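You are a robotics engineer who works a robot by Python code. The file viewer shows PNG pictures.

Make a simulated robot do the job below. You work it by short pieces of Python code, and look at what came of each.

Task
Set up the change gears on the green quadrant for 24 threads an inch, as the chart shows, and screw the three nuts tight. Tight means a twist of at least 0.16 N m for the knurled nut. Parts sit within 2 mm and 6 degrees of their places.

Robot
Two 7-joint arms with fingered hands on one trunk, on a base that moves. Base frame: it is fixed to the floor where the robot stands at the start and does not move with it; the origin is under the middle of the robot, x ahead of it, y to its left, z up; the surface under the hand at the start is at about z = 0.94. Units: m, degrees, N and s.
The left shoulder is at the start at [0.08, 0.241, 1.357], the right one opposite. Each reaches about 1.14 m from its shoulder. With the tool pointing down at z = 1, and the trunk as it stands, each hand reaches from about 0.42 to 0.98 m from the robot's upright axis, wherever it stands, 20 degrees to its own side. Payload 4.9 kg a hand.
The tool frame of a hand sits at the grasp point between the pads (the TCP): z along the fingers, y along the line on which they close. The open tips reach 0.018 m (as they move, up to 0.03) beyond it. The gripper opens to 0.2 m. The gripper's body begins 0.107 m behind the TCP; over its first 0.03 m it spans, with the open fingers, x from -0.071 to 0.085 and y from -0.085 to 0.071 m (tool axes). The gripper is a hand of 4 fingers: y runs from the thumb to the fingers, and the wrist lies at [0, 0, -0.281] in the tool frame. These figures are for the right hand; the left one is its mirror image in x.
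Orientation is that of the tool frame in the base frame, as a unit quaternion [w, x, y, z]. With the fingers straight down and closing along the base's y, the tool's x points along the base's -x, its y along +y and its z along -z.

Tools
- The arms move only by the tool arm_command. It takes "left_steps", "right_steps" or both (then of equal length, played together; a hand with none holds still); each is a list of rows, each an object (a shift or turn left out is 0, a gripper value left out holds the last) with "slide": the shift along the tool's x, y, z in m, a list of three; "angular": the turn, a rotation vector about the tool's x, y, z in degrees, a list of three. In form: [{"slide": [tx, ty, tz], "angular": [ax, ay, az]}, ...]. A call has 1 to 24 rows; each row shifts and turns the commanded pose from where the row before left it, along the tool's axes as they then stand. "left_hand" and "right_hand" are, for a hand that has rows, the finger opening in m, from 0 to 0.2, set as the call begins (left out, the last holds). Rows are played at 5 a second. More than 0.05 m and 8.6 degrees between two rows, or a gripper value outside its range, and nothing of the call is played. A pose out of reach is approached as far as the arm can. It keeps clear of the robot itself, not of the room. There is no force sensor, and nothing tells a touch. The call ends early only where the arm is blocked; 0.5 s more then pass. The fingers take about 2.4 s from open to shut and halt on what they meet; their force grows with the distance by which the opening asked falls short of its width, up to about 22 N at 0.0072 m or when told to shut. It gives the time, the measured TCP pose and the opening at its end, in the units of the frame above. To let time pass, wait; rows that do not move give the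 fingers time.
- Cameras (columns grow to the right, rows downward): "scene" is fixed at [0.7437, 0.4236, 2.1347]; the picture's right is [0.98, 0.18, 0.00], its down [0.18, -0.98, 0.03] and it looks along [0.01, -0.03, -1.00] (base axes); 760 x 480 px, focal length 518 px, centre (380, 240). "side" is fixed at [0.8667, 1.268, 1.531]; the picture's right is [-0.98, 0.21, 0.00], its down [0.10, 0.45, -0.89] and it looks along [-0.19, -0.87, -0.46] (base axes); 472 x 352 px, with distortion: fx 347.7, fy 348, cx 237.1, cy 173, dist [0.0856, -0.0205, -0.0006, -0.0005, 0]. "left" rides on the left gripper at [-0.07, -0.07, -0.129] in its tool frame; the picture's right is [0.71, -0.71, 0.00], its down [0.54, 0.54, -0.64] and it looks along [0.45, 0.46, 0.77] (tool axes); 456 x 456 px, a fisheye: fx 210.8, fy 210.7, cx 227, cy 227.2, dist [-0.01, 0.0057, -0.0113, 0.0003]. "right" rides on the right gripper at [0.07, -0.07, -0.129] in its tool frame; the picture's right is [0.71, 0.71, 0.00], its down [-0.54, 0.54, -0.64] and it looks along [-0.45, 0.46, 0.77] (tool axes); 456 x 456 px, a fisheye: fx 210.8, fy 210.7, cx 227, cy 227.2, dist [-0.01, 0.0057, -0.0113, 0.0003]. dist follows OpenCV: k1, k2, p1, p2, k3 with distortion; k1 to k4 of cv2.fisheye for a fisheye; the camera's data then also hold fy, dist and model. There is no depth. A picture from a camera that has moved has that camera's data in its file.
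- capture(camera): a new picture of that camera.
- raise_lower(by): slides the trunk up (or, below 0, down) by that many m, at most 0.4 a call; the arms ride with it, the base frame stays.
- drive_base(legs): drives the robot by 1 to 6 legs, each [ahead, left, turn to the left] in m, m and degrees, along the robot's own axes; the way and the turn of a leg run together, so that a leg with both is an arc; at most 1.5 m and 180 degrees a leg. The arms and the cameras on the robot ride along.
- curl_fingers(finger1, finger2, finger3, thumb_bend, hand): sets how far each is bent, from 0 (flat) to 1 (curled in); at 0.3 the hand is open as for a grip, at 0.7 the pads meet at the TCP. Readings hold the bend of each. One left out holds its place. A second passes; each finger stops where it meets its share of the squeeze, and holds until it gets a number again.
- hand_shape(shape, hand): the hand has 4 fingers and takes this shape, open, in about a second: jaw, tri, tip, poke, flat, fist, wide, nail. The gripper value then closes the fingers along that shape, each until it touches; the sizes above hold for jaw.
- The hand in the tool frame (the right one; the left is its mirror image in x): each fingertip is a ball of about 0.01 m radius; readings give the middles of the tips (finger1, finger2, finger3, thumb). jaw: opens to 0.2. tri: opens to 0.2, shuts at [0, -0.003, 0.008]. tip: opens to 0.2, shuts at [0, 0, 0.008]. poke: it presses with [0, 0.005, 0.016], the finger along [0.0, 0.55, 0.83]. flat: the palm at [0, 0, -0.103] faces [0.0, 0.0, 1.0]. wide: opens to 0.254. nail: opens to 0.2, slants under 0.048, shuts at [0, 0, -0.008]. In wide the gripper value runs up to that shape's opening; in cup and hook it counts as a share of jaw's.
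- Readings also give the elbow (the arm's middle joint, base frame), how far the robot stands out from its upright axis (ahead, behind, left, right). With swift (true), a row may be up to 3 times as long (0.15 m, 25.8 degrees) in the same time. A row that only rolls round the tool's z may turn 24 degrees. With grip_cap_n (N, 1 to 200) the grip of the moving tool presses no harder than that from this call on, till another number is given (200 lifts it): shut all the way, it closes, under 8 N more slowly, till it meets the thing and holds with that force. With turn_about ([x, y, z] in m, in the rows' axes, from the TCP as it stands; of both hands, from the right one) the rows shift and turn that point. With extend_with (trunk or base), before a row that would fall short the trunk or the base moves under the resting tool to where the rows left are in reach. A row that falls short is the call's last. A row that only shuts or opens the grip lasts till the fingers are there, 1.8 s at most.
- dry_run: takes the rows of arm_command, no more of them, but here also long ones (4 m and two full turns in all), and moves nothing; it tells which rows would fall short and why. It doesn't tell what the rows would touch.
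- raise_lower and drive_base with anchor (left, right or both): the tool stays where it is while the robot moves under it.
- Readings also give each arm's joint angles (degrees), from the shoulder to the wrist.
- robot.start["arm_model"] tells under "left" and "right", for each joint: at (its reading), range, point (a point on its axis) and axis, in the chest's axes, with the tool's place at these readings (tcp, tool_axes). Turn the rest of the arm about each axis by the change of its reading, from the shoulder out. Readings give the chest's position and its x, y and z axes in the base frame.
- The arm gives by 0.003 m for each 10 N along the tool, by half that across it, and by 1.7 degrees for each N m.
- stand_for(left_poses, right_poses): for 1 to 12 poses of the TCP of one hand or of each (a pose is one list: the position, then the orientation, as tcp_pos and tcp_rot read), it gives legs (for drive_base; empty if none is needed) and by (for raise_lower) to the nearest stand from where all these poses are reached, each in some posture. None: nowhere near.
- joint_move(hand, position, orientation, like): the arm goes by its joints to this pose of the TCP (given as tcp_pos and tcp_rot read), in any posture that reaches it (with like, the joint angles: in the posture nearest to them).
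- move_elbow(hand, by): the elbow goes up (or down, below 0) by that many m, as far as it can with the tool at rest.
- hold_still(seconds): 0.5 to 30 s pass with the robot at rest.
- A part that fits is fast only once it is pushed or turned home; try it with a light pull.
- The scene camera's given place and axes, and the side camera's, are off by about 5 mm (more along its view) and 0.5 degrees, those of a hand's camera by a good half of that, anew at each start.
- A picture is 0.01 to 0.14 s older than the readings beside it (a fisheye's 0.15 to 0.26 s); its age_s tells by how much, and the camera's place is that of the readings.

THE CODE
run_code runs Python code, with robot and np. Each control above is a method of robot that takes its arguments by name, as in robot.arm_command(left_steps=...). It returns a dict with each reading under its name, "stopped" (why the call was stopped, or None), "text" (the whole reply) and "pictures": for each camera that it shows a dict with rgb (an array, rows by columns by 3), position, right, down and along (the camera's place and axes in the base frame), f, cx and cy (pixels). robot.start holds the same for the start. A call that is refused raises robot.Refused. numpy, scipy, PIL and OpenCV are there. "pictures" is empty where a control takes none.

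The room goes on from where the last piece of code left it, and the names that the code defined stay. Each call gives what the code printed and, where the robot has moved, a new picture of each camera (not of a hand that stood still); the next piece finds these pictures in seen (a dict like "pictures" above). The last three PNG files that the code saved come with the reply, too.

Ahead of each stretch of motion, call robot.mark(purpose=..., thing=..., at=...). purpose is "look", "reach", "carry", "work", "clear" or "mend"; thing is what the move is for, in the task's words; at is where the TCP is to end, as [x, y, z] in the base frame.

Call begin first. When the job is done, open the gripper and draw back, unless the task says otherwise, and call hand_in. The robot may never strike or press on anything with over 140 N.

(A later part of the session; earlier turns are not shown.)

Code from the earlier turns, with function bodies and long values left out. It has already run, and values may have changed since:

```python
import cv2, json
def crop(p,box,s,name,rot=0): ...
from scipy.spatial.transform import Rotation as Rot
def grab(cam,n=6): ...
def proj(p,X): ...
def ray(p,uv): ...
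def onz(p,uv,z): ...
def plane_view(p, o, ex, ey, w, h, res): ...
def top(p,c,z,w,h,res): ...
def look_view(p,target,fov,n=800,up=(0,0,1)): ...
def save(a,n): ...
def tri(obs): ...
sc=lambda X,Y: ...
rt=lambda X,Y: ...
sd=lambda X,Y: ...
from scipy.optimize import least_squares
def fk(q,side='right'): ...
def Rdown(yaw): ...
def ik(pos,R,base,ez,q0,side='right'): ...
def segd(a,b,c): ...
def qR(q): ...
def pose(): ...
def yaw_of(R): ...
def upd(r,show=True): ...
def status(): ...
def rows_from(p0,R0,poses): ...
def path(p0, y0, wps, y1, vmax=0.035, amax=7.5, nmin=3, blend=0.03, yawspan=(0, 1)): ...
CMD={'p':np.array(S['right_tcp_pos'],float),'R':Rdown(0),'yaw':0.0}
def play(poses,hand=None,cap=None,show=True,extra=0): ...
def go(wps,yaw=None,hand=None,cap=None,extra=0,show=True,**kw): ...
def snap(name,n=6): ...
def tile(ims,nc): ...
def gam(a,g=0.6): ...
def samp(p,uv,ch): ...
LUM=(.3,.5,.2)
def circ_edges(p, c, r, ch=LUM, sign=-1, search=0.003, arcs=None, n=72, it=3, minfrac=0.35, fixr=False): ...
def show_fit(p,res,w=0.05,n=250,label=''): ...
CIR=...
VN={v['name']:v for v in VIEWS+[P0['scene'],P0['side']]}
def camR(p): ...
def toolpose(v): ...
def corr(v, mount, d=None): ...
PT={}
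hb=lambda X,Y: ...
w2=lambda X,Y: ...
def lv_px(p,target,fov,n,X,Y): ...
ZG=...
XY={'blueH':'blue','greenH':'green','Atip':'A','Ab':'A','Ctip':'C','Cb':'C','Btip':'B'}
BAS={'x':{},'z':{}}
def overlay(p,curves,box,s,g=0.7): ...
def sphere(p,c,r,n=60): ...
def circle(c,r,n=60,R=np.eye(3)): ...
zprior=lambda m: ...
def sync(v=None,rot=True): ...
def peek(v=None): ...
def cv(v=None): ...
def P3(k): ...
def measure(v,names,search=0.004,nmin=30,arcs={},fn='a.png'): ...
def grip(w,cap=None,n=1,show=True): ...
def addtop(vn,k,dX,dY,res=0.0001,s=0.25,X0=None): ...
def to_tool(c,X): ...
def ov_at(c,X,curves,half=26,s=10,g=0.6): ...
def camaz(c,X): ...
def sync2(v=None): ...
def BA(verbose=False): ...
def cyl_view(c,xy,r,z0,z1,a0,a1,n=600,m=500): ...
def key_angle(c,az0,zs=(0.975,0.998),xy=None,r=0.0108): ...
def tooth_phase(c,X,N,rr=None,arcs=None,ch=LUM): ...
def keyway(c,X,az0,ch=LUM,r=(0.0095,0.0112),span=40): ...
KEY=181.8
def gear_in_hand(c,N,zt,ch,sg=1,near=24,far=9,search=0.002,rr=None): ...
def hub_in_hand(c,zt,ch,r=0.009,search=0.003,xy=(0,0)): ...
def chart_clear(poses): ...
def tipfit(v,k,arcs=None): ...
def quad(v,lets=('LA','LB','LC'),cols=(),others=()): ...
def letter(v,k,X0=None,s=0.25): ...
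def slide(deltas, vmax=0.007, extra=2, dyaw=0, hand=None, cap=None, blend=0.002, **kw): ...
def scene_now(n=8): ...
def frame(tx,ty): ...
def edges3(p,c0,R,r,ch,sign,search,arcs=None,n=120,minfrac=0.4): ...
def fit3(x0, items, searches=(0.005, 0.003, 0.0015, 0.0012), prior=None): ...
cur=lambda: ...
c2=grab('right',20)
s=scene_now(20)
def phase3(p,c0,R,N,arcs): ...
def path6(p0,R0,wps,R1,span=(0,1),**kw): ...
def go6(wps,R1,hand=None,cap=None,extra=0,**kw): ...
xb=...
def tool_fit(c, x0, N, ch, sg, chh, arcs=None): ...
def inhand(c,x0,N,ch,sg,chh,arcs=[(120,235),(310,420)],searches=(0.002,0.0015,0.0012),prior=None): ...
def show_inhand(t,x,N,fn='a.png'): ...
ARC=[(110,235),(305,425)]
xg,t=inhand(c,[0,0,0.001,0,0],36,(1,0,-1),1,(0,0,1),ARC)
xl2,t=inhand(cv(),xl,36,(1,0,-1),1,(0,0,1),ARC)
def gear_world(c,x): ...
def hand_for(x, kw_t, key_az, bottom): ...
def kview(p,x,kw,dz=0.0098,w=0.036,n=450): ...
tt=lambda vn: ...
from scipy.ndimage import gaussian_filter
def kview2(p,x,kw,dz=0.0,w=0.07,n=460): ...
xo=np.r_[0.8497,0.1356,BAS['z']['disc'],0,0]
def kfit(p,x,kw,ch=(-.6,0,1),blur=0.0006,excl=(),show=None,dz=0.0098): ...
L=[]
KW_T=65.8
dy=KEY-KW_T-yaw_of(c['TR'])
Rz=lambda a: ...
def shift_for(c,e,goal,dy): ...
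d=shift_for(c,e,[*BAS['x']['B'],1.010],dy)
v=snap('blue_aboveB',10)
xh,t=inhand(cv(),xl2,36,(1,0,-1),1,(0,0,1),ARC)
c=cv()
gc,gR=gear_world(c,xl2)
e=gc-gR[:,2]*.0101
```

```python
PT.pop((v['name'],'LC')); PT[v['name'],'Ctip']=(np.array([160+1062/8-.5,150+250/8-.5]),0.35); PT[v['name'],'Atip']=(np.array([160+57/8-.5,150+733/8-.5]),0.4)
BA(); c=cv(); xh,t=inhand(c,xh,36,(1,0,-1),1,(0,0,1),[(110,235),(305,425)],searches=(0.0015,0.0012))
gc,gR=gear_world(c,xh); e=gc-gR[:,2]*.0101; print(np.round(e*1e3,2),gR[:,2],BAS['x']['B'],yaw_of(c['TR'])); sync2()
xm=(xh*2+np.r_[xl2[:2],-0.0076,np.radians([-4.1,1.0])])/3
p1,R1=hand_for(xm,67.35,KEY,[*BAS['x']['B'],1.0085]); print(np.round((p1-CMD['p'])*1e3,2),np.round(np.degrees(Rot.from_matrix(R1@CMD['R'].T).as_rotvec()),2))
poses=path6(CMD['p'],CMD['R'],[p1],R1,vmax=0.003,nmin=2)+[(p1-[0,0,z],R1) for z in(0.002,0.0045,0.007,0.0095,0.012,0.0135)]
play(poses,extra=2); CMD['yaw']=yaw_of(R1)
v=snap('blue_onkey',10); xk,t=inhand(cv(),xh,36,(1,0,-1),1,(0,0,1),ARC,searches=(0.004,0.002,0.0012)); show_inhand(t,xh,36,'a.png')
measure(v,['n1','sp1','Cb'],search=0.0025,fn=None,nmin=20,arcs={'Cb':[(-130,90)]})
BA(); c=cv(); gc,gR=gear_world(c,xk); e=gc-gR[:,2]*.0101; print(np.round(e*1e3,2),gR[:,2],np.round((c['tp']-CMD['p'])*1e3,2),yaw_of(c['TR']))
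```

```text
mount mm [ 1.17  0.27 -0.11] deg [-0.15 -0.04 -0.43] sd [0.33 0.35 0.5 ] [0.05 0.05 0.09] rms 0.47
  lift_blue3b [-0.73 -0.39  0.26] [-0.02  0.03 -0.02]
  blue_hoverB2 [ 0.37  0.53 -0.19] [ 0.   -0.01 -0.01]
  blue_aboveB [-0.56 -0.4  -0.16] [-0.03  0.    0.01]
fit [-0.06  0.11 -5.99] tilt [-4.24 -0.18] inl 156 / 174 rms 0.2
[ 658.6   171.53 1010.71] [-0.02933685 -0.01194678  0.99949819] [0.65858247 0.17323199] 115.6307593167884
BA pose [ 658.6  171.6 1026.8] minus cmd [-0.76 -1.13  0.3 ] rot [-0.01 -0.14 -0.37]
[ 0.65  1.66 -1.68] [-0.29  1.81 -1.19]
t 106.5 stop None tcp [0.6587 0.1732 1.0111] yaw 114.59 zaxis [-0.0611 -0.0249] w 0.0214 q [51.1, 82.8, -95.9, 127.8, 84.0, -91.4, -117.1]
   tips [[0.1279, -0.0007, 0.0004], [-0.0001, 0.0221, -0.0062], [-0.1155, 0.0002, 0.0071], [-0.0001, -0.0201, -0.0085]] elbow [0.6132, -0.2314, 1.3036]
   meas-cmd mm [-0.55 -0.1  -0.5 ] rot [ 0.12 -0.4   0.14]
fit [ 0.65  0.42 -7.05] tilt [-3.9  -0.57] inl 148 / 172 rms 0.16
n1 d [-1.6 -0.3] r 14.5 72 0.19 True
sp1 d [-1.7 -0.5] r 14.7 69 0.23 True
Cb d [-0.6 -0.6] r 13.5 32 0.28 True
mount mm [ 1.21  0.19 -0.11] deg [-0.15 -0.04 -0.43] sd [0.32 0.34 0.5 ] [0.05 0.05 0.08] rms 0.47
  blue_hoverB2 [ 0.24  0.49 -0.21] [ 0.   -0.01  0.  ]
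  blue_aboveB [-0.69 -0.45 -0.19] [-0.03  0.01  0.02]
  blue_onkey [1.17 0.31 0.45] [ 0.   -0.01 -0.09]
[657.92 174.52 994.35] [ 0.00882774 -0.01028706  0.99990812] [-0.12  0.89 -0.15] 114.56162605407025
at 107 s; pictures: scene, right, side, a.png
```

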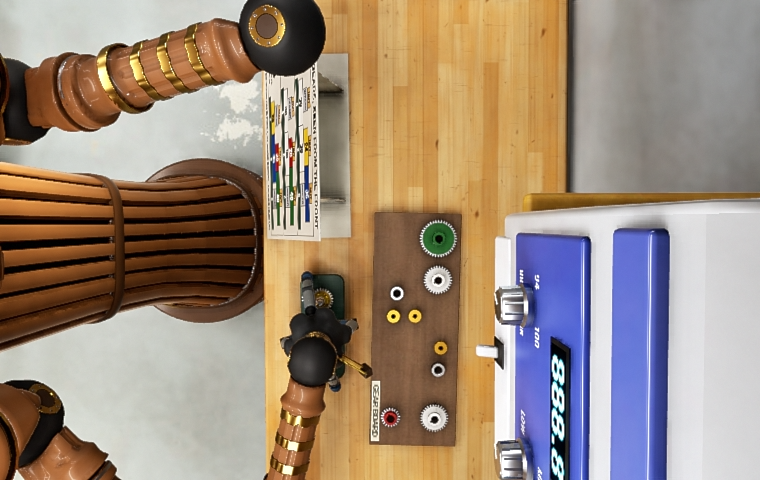

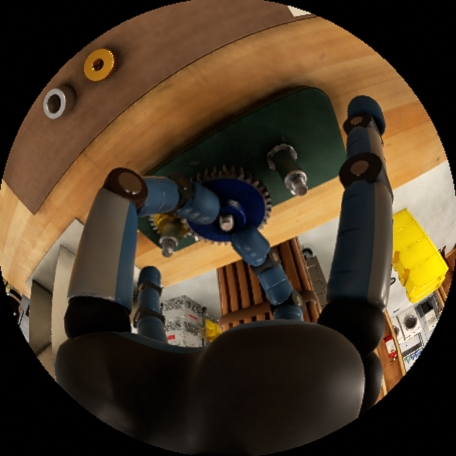

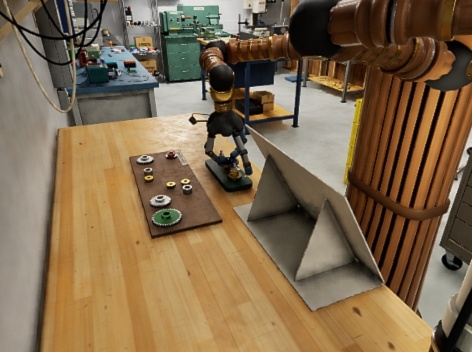

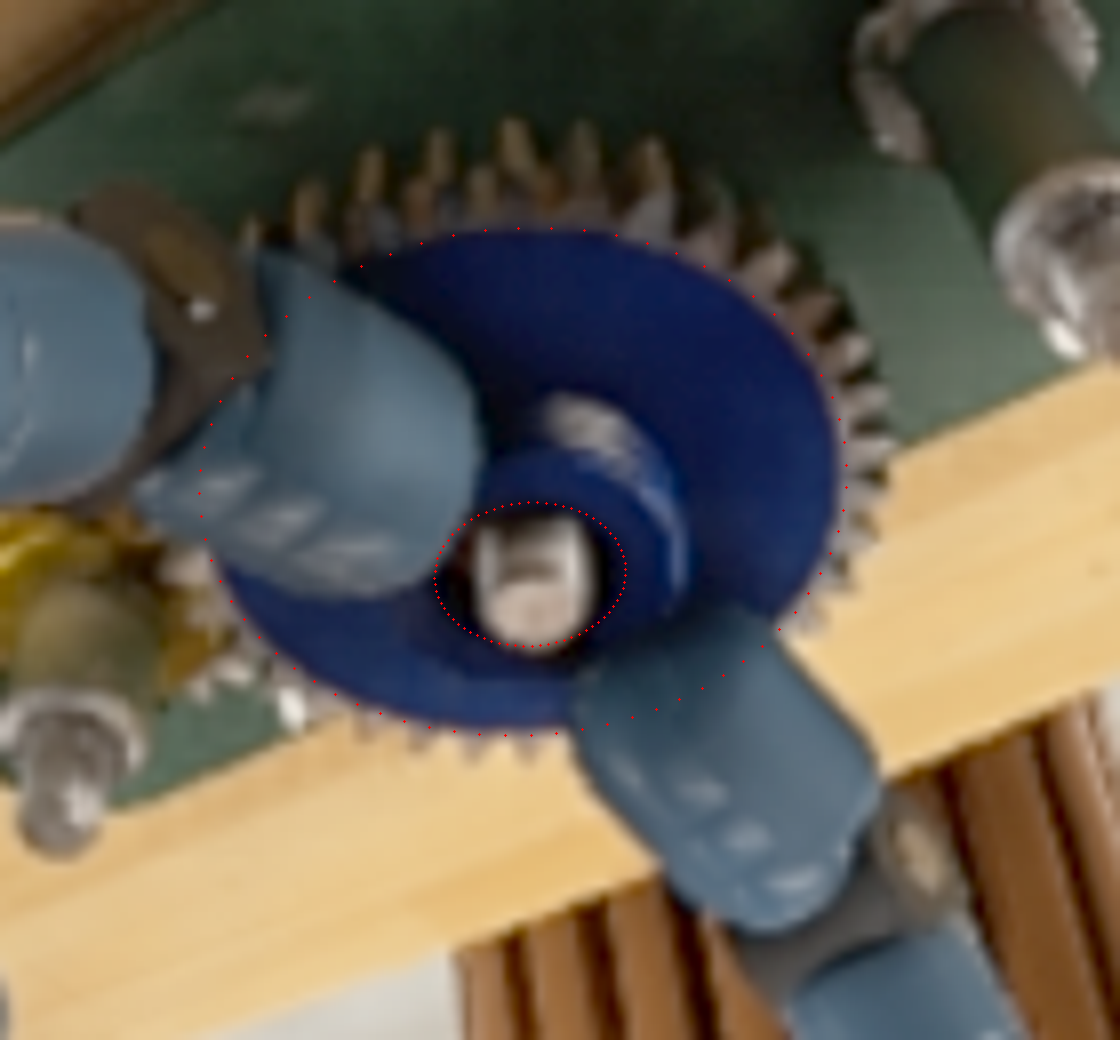

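```python
slide([0.0002,-0.0003,-0.0270],vmax=0.004)
v=snap('blue_down',10); xk2,t=inhand(cv(),xk,36,(1,0,-1),1,(0,0,1),ARC,searches=(0.004,0.002,0.0012)); show_inhand(t,xk,36,'a.png')
measure(v,['n1','sp1','Cb'],search=0.0025,fn=None,nmin=20,arcs={'Cb':[(-130,90)]})
BA(); c=cv(); gc,gR=gear_world(c,xk2); e=gc-gR[:,2]*.0101; print(np.round(e*1e3,2),gR[:,2],np.round((c['tp']-CMD['p'])*1e3,2),yaw_of(c['TR']))
```

```text
t 109.0 stop None tcp [0.6605 0.1743 0.9836] yaw 114.59 zaxis [-0.0611 -0.0249] w 0.0213 q [51.3, 81.0, -98.7, 126.9, 80.8, -90.2, -117.8]
   tips [[0.1279, -0.0007, 0.0004], [-0.0021, 0.0222, -0.0072], [-0.1155, 0.0002, 0.0071], [-0.0001, -0.0201, -0.0085]] elbow [0.6106, -0.2298, 1.2871]
   meas-cmd mm [ 1.05  1.3  -1.  ] rot [ 0.12 -0.4   0.14]
fit [ 1.3   1.14 -8.18] tilt [-3.52 -1.73] inl 104 / 133 rms 0.22
n1 d [-0.9  0.3] r 14.6 66 0.21 True
sp1 d [-0.8  0.1] r 14.9 46 0.23 True
Cb d [-0.2  0.1] r 13.9 33 0.19 True
mount mm [ 1.26  0.15 -0.11] deg [-0.15 -0.04 -0.43] sd [0.31 0.33 0.5 ] [0.05 0.05 0.08] rms 0.47
  blue_aboveB [-0.77 -0.43 -0.2 ] [-0.03  0.01  0.03]
  blue_onkey [1.09 0.33 0.44] [ 0.   -0.01 -0.09]
  blue_down [ 0.61 -0.2   0.26] [-0.   -0.   -0.06]
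[657.39 174.   965.91] [ 0.02122846 -0.02448594  0.99947476] [ 0.26  0.28 -0.52] 114.67689421036371
at 109 s; pictures: scene, right, side, a.png
```

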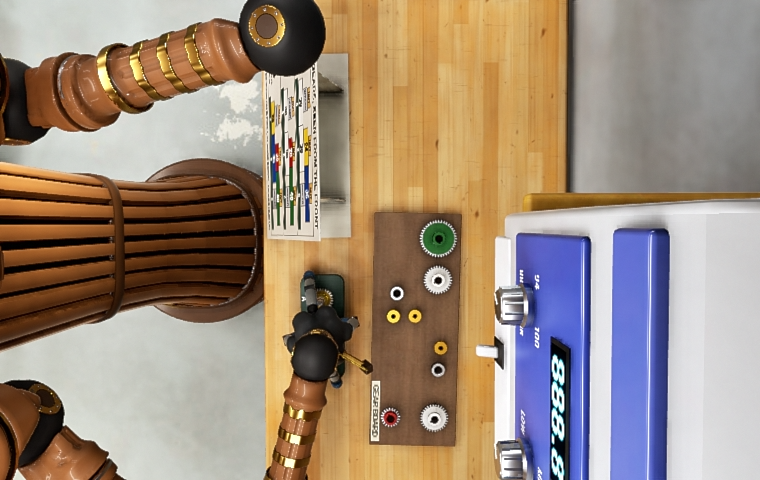

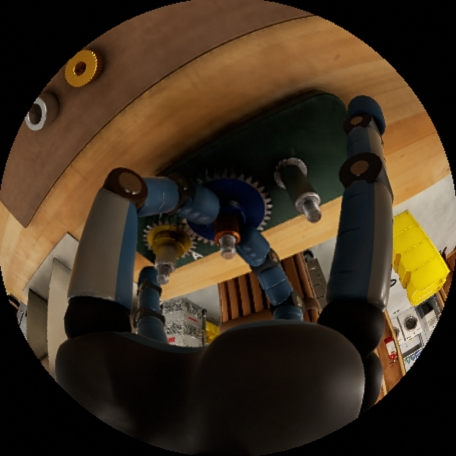

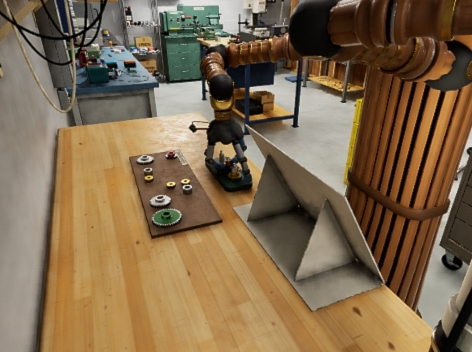

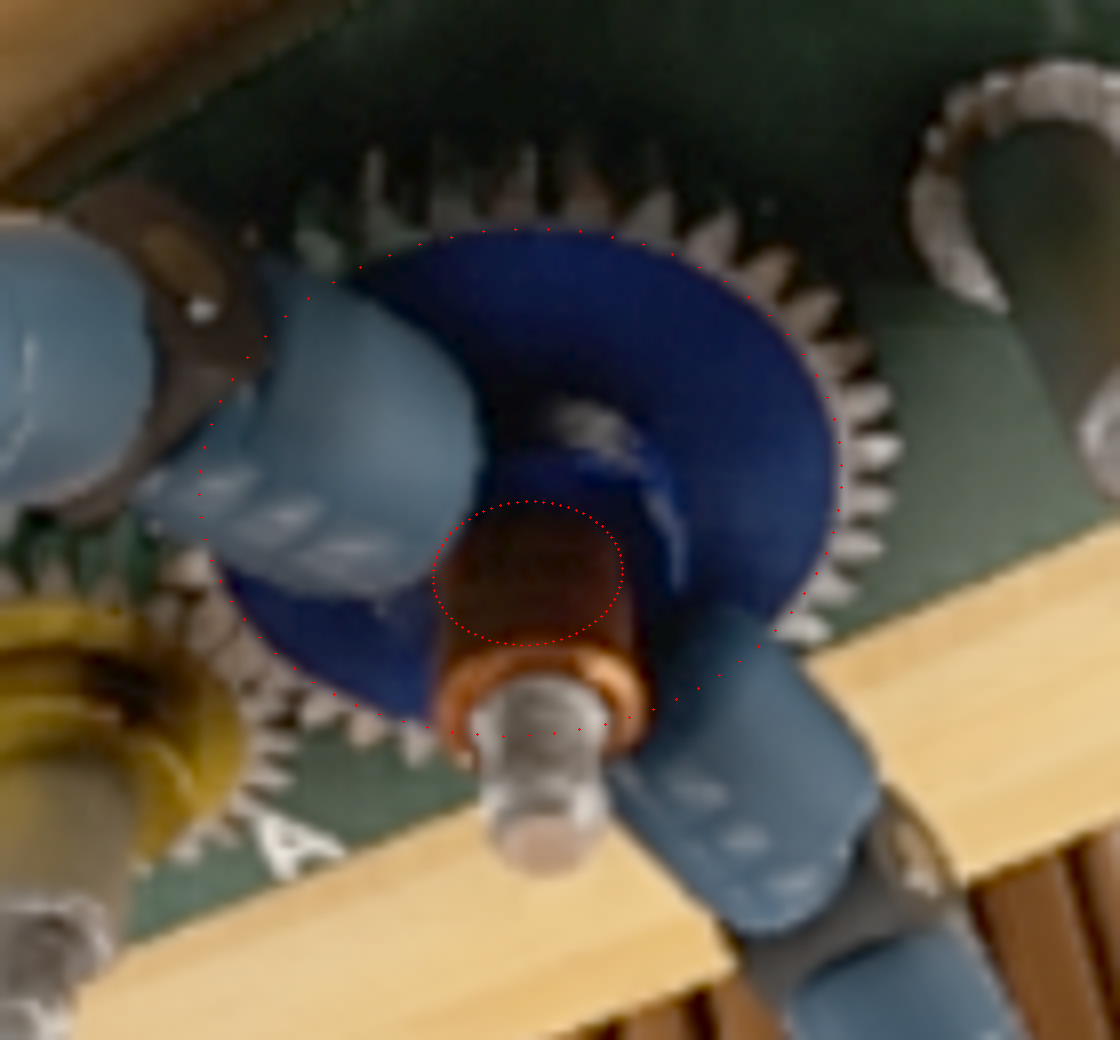

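```python
sync2()
robot.mark(purpose='clear',thing='blue 36 gear',at=[0.659,0.173,1.05])
grip(0.040,12,1)
p=CMD['p'].copy(); b=BAS['x']['redH']
wps=[[p[0]+0.002,p[1],1.06],[b[0],b[1],1.035],[b[0],b[1],0.982]]
kw=dict(amax=8.3,blend=0.035); print(chart_clear(path(p,CMD['yaw'],wps,90,yawspan=(0.2,0.85),**kw)))
robot.mark(purpose='reach',thing='red 20 gear',at=[float(b[0]),float(b[1]),0.963])
go6(wps,Rdown(90),hand=0.036,extra=2,span=(0.2,0.85),**kw)
v=snap('nail_red',10); c=cv()
save(overlay(c,[(circle(P3(k),r),(0,255,0)) for k,r in [('n1',.015),('n2',.015),('n3',.015),('sp1',.015),('sp2',.015),('redH',.009),('w2',.009),('Cb',.014),('c3',.001),('c4',.001)]],(0,30,456,330),3),'a.png')
s=scene_now(); print('yellow',tooth_phase(s,[*BAS['x']['A'],0.9768],24),'blue',tooth_phase(s,[*BAS['x']['B'],0.9768],36))
save(top(s,BAS['x']['B'],0.9768,0.24,0.12,0.0002),'b.png')
```

```text
BA pose [659.7 173.3 984.1] minus cmd [ 0.26  0.28 -0.52] rot [-0.09 -0.2   0.23]
t 110.4 stop None tcp [0.6605 0.1746 0.984 ] yaw 114.59 zaxis [-0.0611 -0.0249] w 0.0406 q [51.2, 81.0, -98.7, 126.9, 80.9, -90.3, -117.8]
   tips [[0.1446, 0.0005, -0.012], [0.0002, 0.0299, -0.0089], [-0.1445, -0.0009, -0.0121], [-0.0001, -0.03, -0.0093]] elbow [0.6106, -0.2298, 1.2871]
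{'cam': np.float64(0.243), 'palm': np.float64(0.116), 'pinch': np.float64(0.202), 'spare': np.float64(0.057)}
t 114.1 stop None tcp [ 0.8492 -0.006   0.9821] yaw 89.84 zaxis [-0.0028  0.0028] w 0.0351 q [63.0, 81.6, -94.8, 102.5, 80.7, -87.0, -129.5]
   tips [[0.1435, -0.0005, -0.0107], [-0.0001, 0.0267, -0.0085], [-0.1452, -0.0003, -0.013], [0.0008, -0.0271, -0.0081]] elbow [0.5505, -0.3002, 1.2947]
   meas-cmd mm [0.52 2.53 0.1 ] rot [ 0.16  0.16 -0.16]
yellow (3.51, 27.2) blue (0.51, 27.5)
at 114 s; pictures: scene, right, side, a.png, b.png
```

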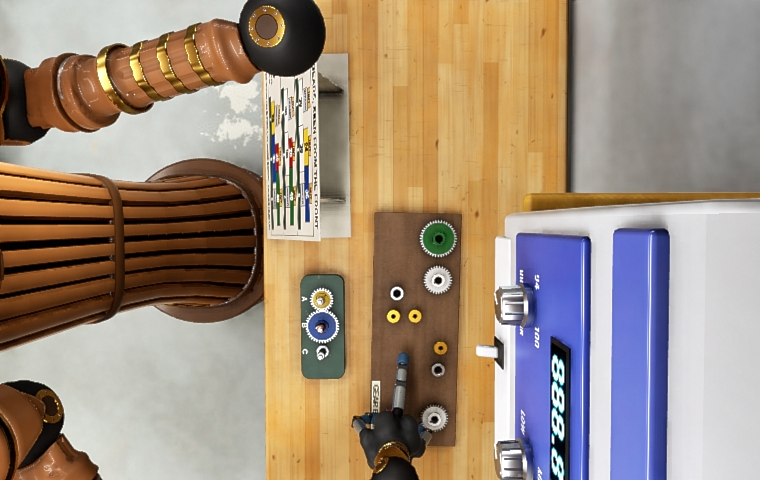

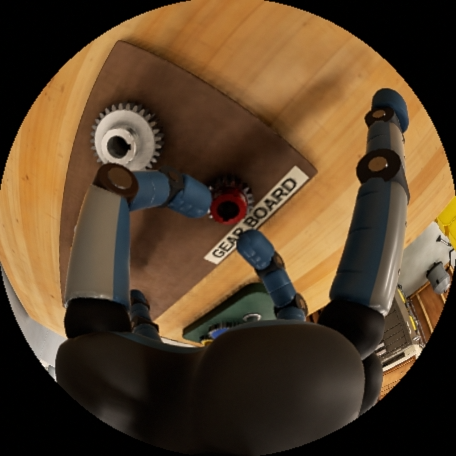

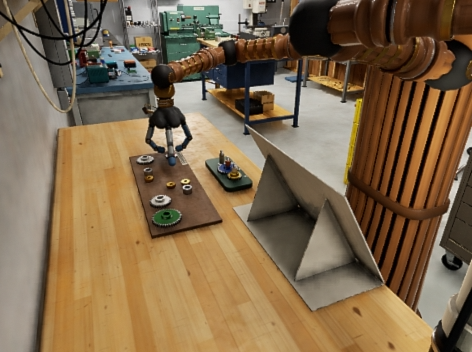

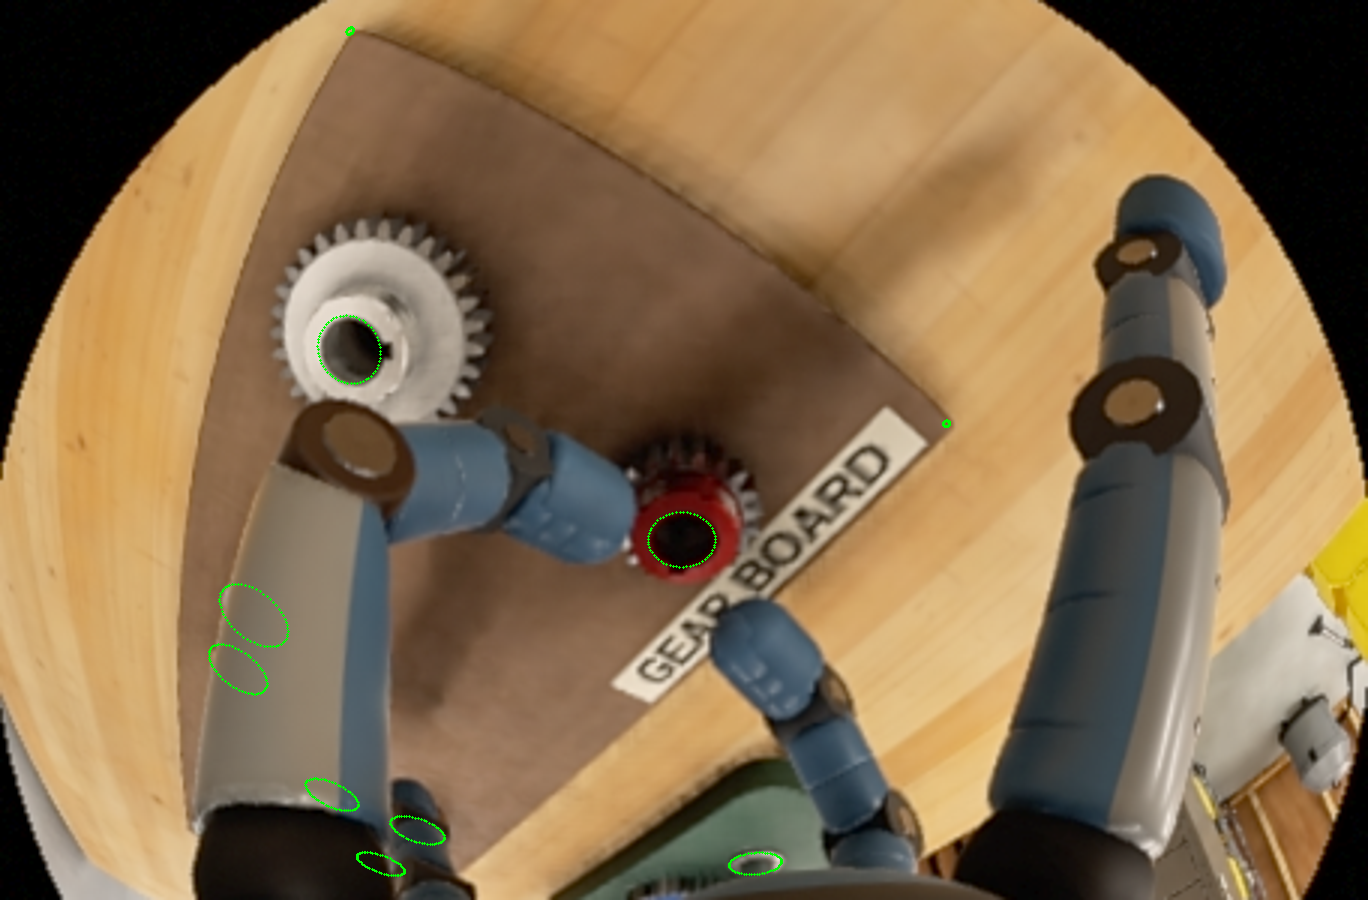

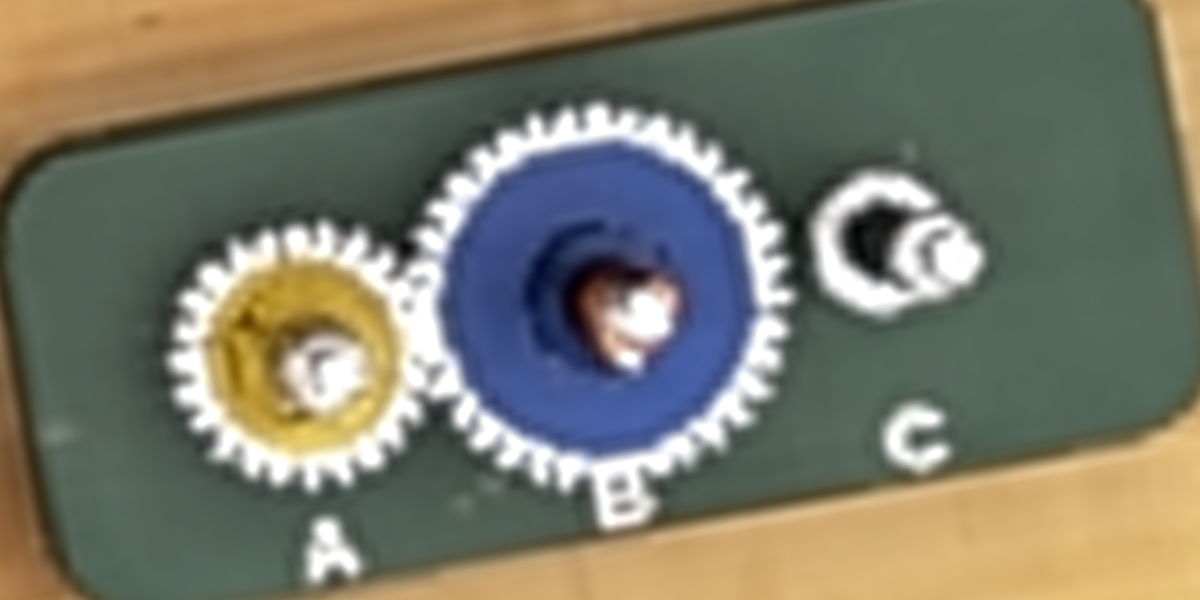

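```python
KEY=180.7
CIR['w2d']=(None,0.0264,LUM,-1); XY['w2d']='w2'; ZG['w2d']='disc'
measure(v,['w2','redH','Cb','w2d'],search=0.002,fn='b.png',nmin=25,arcs={'w2d':[(150,390)]})
BA(); c=cv(); sync2(); b=BAS['x']['redH']; zd=BAS['z']['disc']
xr=np.r_[b,zd,0,0]
print(np.round(b*1e3,2),'teeth',tooth_phase(c,xr[:3],20,arcs=[(190,260)]),tooth_phase(cv(VN['nail_blue']),xr[:3],20,arcs=[(110,250)]),tooth_phase(cv(VN['grip_blue2']),xr[:3],20,arcs=[(110,250)]),tooth_phase(cv(VN['scene']),xr[:3],20))
for vn in['nail_red','nail_blue','grip_blue2','hover_bush']: print(vn,kfit(cv(VN[vn]),xr,123.8,ch=(1,-.3,-.3)))
p=CMD['p']; d=b-p[:2]
slide([[d[0],d[1],-0.006],[d[0],d[1],zd-0.0005-p[2]]],vmax=0.005,blend=0.004,extra=0)
grip(0.0,12,1); upd(robot.hold_still(seconds=0.6))
v=snap('grip_red',10)
measure(v,['w2','w2d','Cb'],search=0.003,fn=None,nmin=25,arcs={'w2d':[(150,390)]})
BA(); c=cv(); print('grip pose',np.round(c['tp']*1e3,2),np.round(CMD['p']*1e3,2),yaw_of(c['TR']))
zh_t=c['tp'][2]-BAS['z']['hub']
r0=hub_in_hand(c,zh_t,(1,0,0)); R0=to_tool(c,r0['c']); print(np.round(R0*1e3,2),r0['r'],r0['n'],tooth_phase(c,[*r0['c'][:2],zd],20,arcs=[(190,260)]))
save(overlay(c,[(circle(c['tp']+c['TR']@(R0+[0,0,dz]),r,60,c['TR']),(0,255,0)) for dz,r in[(0,.009),(0,.015),(.0098,.022)]],(160,150,300,280),8,0.5),'a.png')
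```

```text
w2 d [-1.  -0.2] r 9.1 67 0.1 True
redH d [-0.8 -0.3] r 9.1 66 0.15 True
Cb d [ 0.1 -0.5] r 14.7 26 0.26 False
w2d d [-1.  -0.2] r 26.5 38 0.2 True
mount mm [ 1.26  0.15 -0.1 ] deg [-0.15 -0.04 -0.41] sd [0.31 0.33 0.5 ] [0.05 0.05 0.08] rms 0.47
  blue_onkey [1.04 0.34 0.43] [ 0.   -0.01 -0.09]
  blue_down [ 0.56 -0.2   0.25] [-0.   -0.   -0.06]
  nail_red [0.74 0.1  0.22] [-0.    0.   -0.01]
BA pose [849.2  -6.3 982.6] minus cmd [0.48 2.27 0.62] rot [ 0.15  0.25 -0.17]
[848.55  -8.57] teeth (16.27, 10.4) (15.43, 12.9) (15.36, 13.0) (16.05, 28.4)
nail_red [-0.33 -0.15 -0.04  9.1 ]
nail_blue [0.03 0.05 0.5  9.06]
grip_blue2 [ 0.07 -0.01 -0.05  9.01]
hover_bush [ 0.03  0.19 -2.87  8.89]
t 115.9 stop None tcp [ 0.8498 -0.0107  0.9625] yaw 89.84 zaxis [-0.0028  0.0028] w 0.0361 q [63.4, 80.1, -96.0, 101.8, 79.1, -86.0, -130.3]
   tips [[0.1435, -0.0005, -0.0107], [-0.0001, 0.027, -0.0082], [-0.1452, -0.0003, -0.013], [0.0008, -0.0271, -0.0081]] elbow [0.5466, -0.2985, 1.282]
   meas-cmd mm [ 1.25 -2.13 -0.76] rot [ 0.01 -0.09  0.01]
t 117.0 stop None tcp [ 0.8502 -0.0108  0.9629] yaw 89.92 zaxis [0.0014 0.0014] w 0.0317 q [63.5, 80.2, -96.0, 101.9, 79.0, -85.9, -130.2]
   tips [[0.1354, 0.0003, -0.0037], [-0.001, 0.0238, -0.0088], [-0.1347, 0.001, -0.0051], [-0.0002, -0.0261, -0.0065]] elbow [0.5466, -0.2985, 1.282]
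t 117.6 stop None tcp [ 0.8501 -0.0105  0.963 ] yaw 89.84 zaxis [0.0028 0.0057] w 0.0315 q [63.5, 80.1, -96.0, 101.9, 79.0, -85.8, -130.3]
   tips [[0.1203, 0.0002, 0.0051], [-0.001, 0.0238, -0.0088], [-0.1223, 0.0005, 0.0031], [-0.0002, -0.0261, -0.0065]] elbow [0.5455, -0.3002, 1.2818]
w2 d [-0.4  0.6] r 9.1 46 0.08 True
w2d d [-0.8  0.9] r 27.0 28 0.18 True
Cb d [ 2.2 -0.6] r 14.2 20 0.26 False
mount mm [ 1.25  0.15 -0.1 ] deg [-0.16 -0.04 -0.4 ] sd [0.31 0.33 0.51] [0.05 0.05 0.08] rms 0.47
  blue_down [ 0.54 -0.17  0.26] [-0.   -0.   -0.06]
  nail_red [0.64 0.2  0.23] [ 0.    0.   -0.01]
  grip_red [ 0.47 -0.42 -0.17] [-0.    0.   -0.01]
grip pose [849.   -10.39 963.5 ] [848.55  -8.57 963.26] 89.82297011909807
[ -2.38   1.73 -10.06] 0.009290734017281215 66 (14.86, 7.0)
at 118 s; pictures: scene, right, side, b.png, a.png
```

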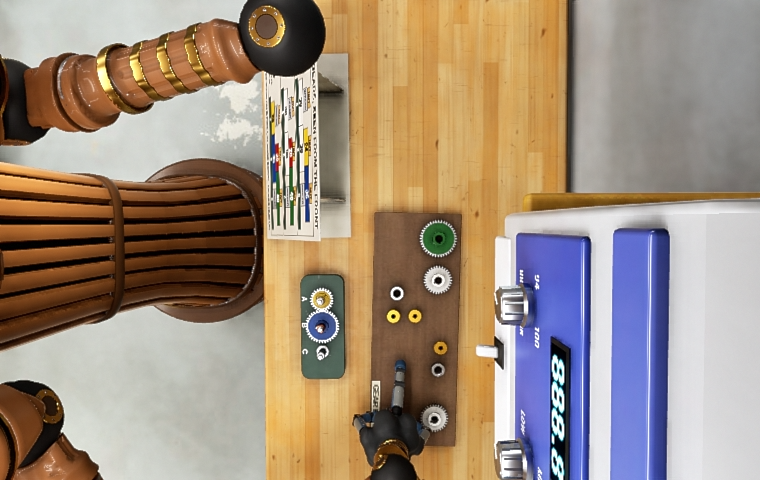

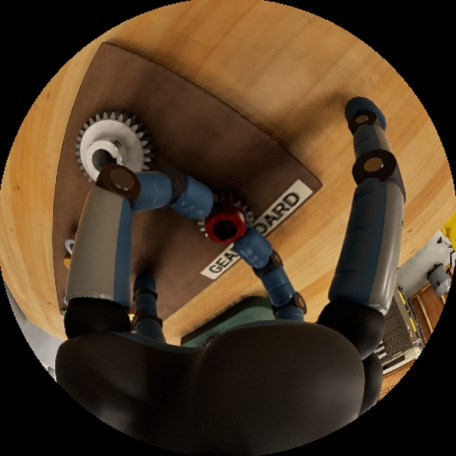

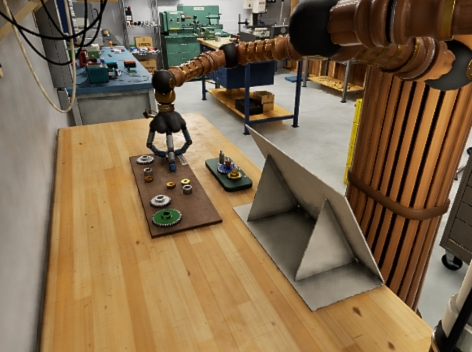

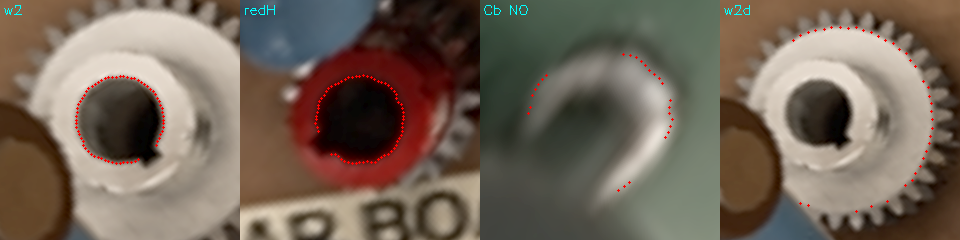

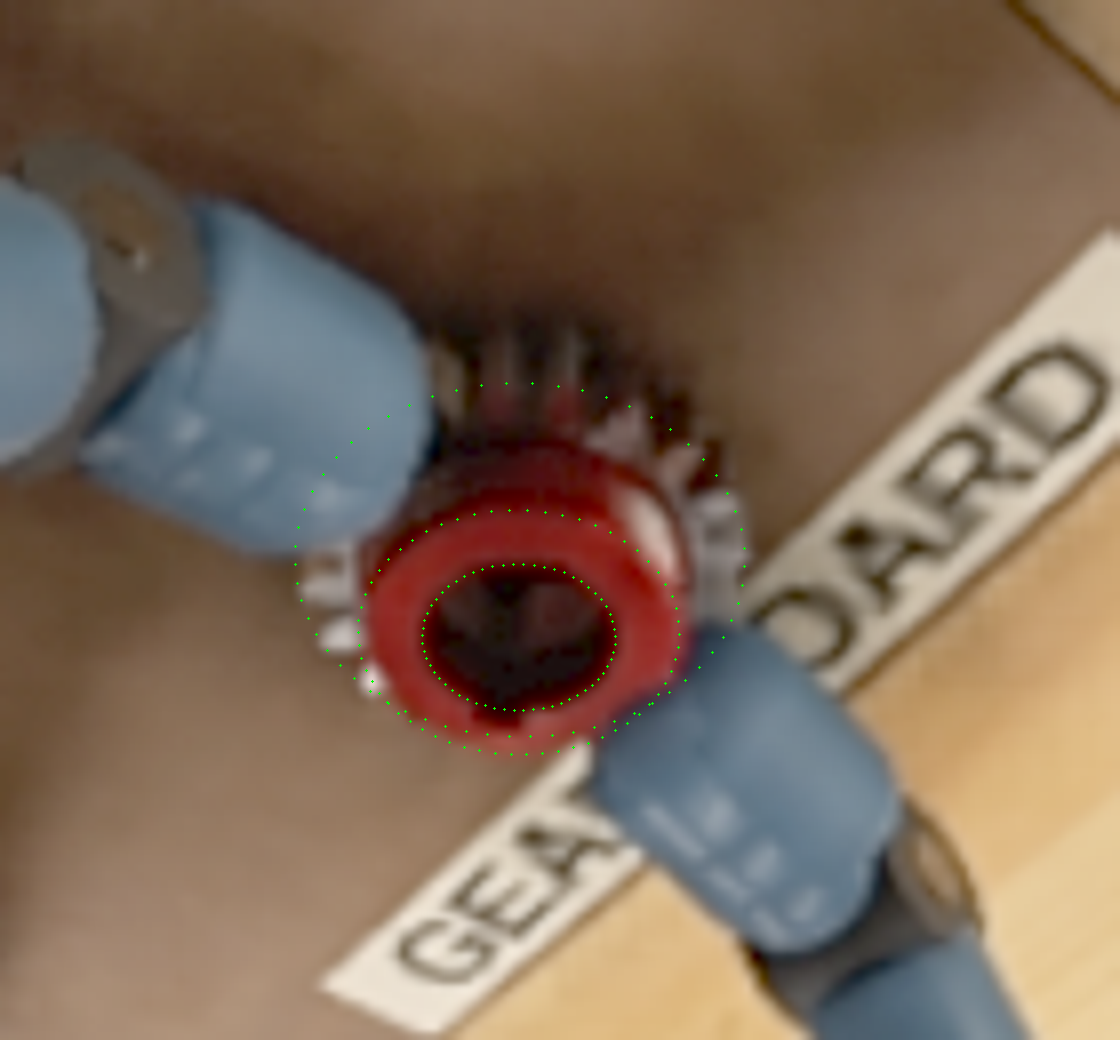

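```python
robot.mark(purpose='mend',thing='red 20 gear, pinch caught on the teeth',at=[0.8475,-0.008,0.964])
grip(0.037,12,1)
v=snap('red_open',8); measure(v,['w2','w2d'],search=0.003,fn=None,nmin=25,arcs={'w2d':[(150,390)]}); BA(); c=cv()
rh=circ_edges(c,P3('redH'),0.009,(1,0,0),1,search=0.003); print(np.round(rh['c']*1e3,2),np.round(c['tp']*1e3,2),np.round(CMD['p']*1e3,2))
d=rh['c'][:2]-c['tp'][:2]; print(d)
slide([[0,0,0.002],[d[0],d[1],0.003]],vmax=0.003,blend=0.001,extra=0)
grip(0.031,12,1)
slide([0,0,-0.003],vmax=0.002,extra=2)
v=snap('red_low',8); measure(v,['w2','w2d'],search=0.003,fn=None,nmin=25,arcs={'w2d':[(150,390)]}); BA(); c=cv()
rh=circ_edges(c,P3('redH'),0.009,(1,0,0),1,search=0.003); print(np.round(rh['c']*1e3,2),np.round(c['tp']*1e3,2),np.round(to_tool(c,rh['c'])*1e3,2))
save(overlay(c,[(circle(rh['c']-[0,0,dz],r),(0,255,0)) for dz,r in[(0,.009),(0,.015),(.0098,.022)]],(160,150,300,280),8,0.5),'a.png')
```

```text
t 118.7 stop None tcp [ 0.8498 -0.0107  0.9624] yaw 89.92 zaxis [-0.0014  0.0099] w 0.0366 q [63.6, 80.0, -96.0, 101.8, 79.2, -85.8, -130.5]
   tips [[0.1184, 0.0001, 0.004], [0.0004, 0.0254, -0.0096], [-0.1232, -0.0002, 0.0026], [0.0002, -0.0292, -0.0083]] elbow [0.5461, -0.3, 1.2818]
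w2 d [-0.8  1.4] r 9.1 43 0.09 True
w2d d [-1.4  1.7] r 27.1 30 0.19 True
mount mm [ 1.24  0.16 -0.09] deg [-0.16 -0.04 -0.4 ] sd [0.31 0.33 0.51] [0.05 0.05 0.08] rms 0.47
  nail_red [0.5  0.37 0.24] [ 0.    0.   -0.01]
  grip_red [ 0.32 -0.28 -0.11] [-0.   -0.   -0.01]
  red_open [ 0.95 -0.93 -0.38] [-0.    0.   -0.02]
[848.37  -8.36 973.65] [848.83  -9.9  962.27] [848.55  -8.57 963.26]
[-0.00046698  0.00154075]
t 119.8 stop None tcp [ 0.8479 -0.009   0.9658] yaw 89.92 zaxis [0.     0.0028] w 0.0369 q [63.3, 80.3, -95.8, 102.0, 79.2, -86.2, -130.1]
   tips [[0.137, -0.0006, -0.0062], [-0.0001, 0.028, -0.0077], [-0.1389, 0.0003, -0.0066], [0.0002, -0.0292, -0.0083]] elbow [0.5476, -0.3013, 1.2848]
   meas-cmd mm [-0.19 -1.97 -0.46] rot [ 0.01 -0.25  0.09]
t 120.9 stop None tcp [ 0.8487 -0.0084  0.9657] yaw 89.92 zaxis [0.     0.0028] w 0.0309 q [63.3, 80.3, -95.8, 102.0, 79.2, -86.2, -130.0]
   tips [[0.1415, -0.0002, -0.0091], [0.0002, 0.0236, -0.0086], [-0.1431, 0.0002, -0.0099], [0.0005, -0.0251, -0.0081]] elbow [0.5476, -0.3013, 1.2848]
t 122.1 stop None tcp [ 0.8482 -0.0081  0.9626] yaw 89.92 zaxis [0.     0.0028] w 0.0318 q [63.3, 80.1, -96.0, 101.9, 79.0, -86.0, -130.0]
   tips [[0.1465, -0.0002, -0.0133], [-0.0002, 0.0253, -0.0088], [-0.1461, -0.0009, -0.0131], [0.0005, -0.0251, -0.0081]] elbow [0.5493, -0.2974, 1.2791]
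   meas-cmd mm [ 0.11 -1.07 -0.66] rot [ 0.01 -0.25  0.09]
w2 d [ 1.  -1.2] r 9.0 50 0.08 True
w2d d [ 0.7 -0.9] r 26.7 32 0.21 True
mount mm [ 1.25  0.16 -0.1 ] deg [-0.15 -0.04 -0.4 ] sd [0.31 0.33 0.5 ] [0.05 0.05 0.08] rms 0.47
  grip_red [ 0.44 -0.37 -0.15] [-0.    0.   -0.01]
  red_open [ 1.07 -1.03 -0.41] [-0.    0.01 -0.02]
  red_low [-0.78  0.62  0.26] [-0.   -0.01  0.01]
[849.92  -8.67 973.59] [848.34  -7.84 962.38] [  0.81  -1.59 -11.21]
at 122 s; pictures: scene, side, a.png
```

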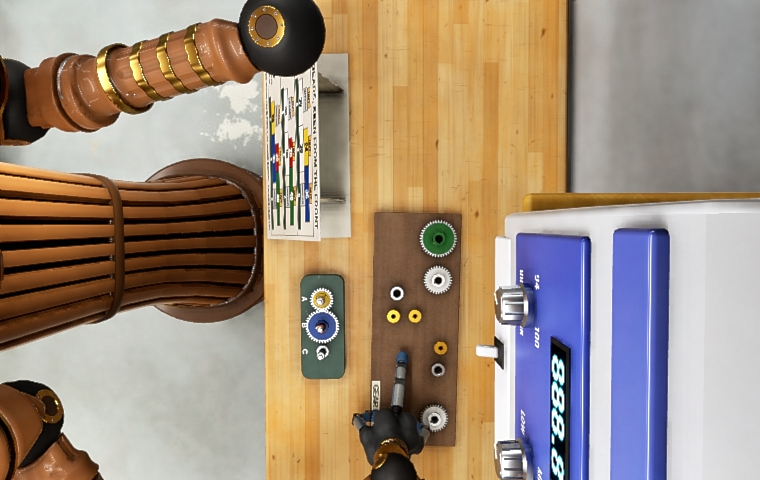

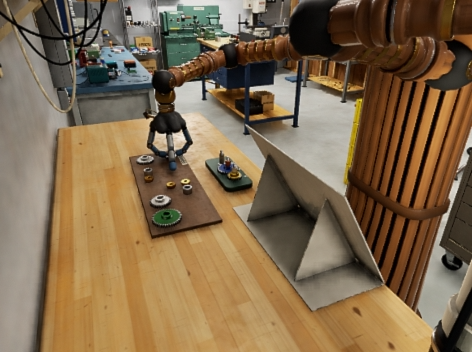

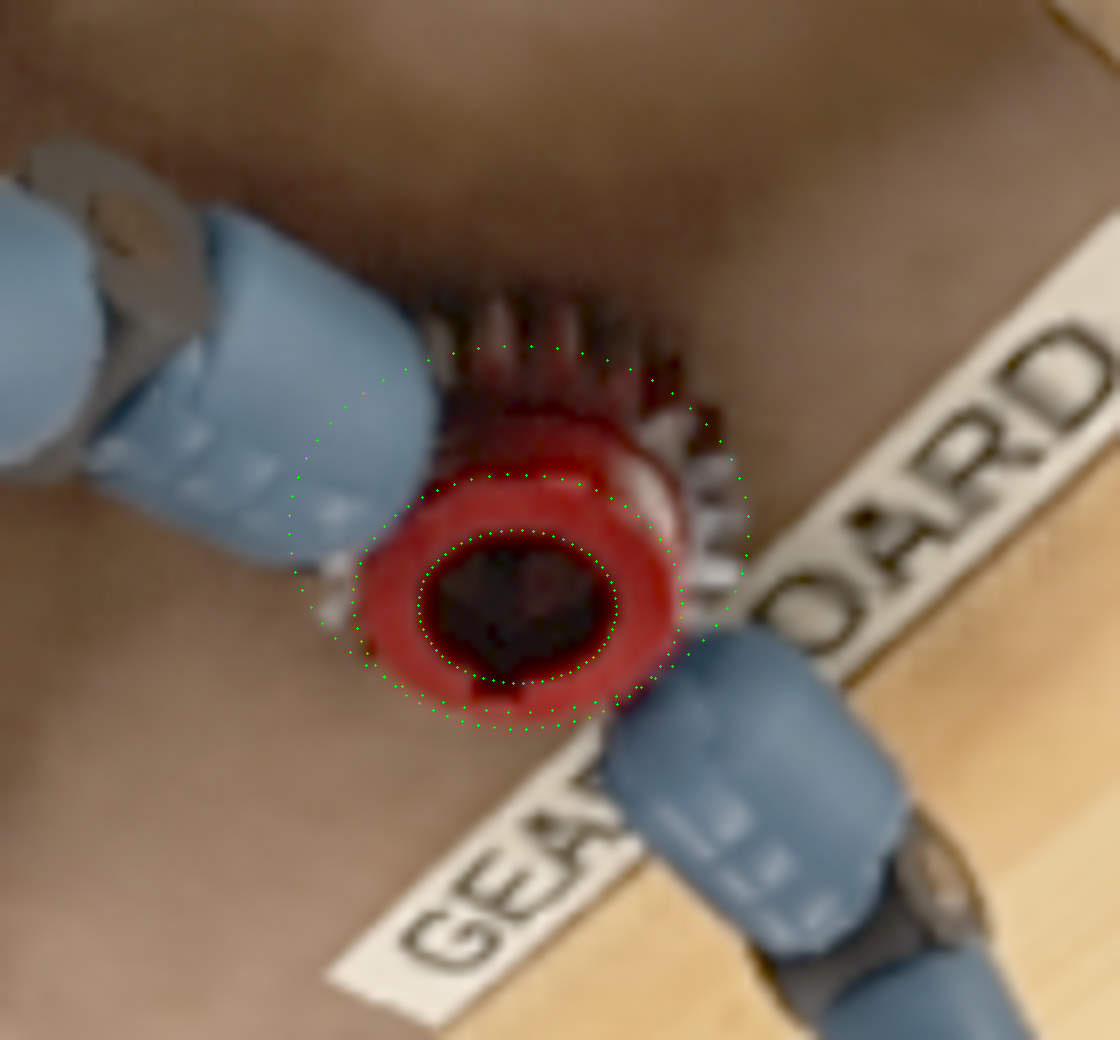

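```python
grip(0.0,12,1)
v=snap('grip_red2',10); c=cv()
r0=hub_in_hand(c,-0.0112,(1,0,0)); R0=to_tool(c,r0['c']); print(np.round(R0*1e3,2),r0['r'],r0['n'])
save(overlay(c,[(circle(c['tp']+c['TR']@(R0+[0,0,dz]),r,60,c['TR']),(0,255,0)) for dz,r in[(0,.009),(0,.015),(.0098,.022)]],(160,150,300,280),8,0.5),'a.png')
```

```text
t 122.8 stop None tcp [ 0.848  -0.0082  0.9625] yaw 89.92 zaxis [0.     0.0028] w 0.0275 q [63.3, 80.1, -96.0, 101.9, 79.0, -86.0, -130.0]
   tips [[0.1443, -0.0005, -0.0117], [0.0004, 0.0218, -0.0082], [-0.1449, -0.0002, -0.012], [0.0003, -0.0232, -0.0081]] elbow [0.5493, -0.2974, 1.2791]
[  1.37  -1.64 -11.2 ] 0.008972658243617515 68
at 123 s; pictures: scene, right, side, a.png
```

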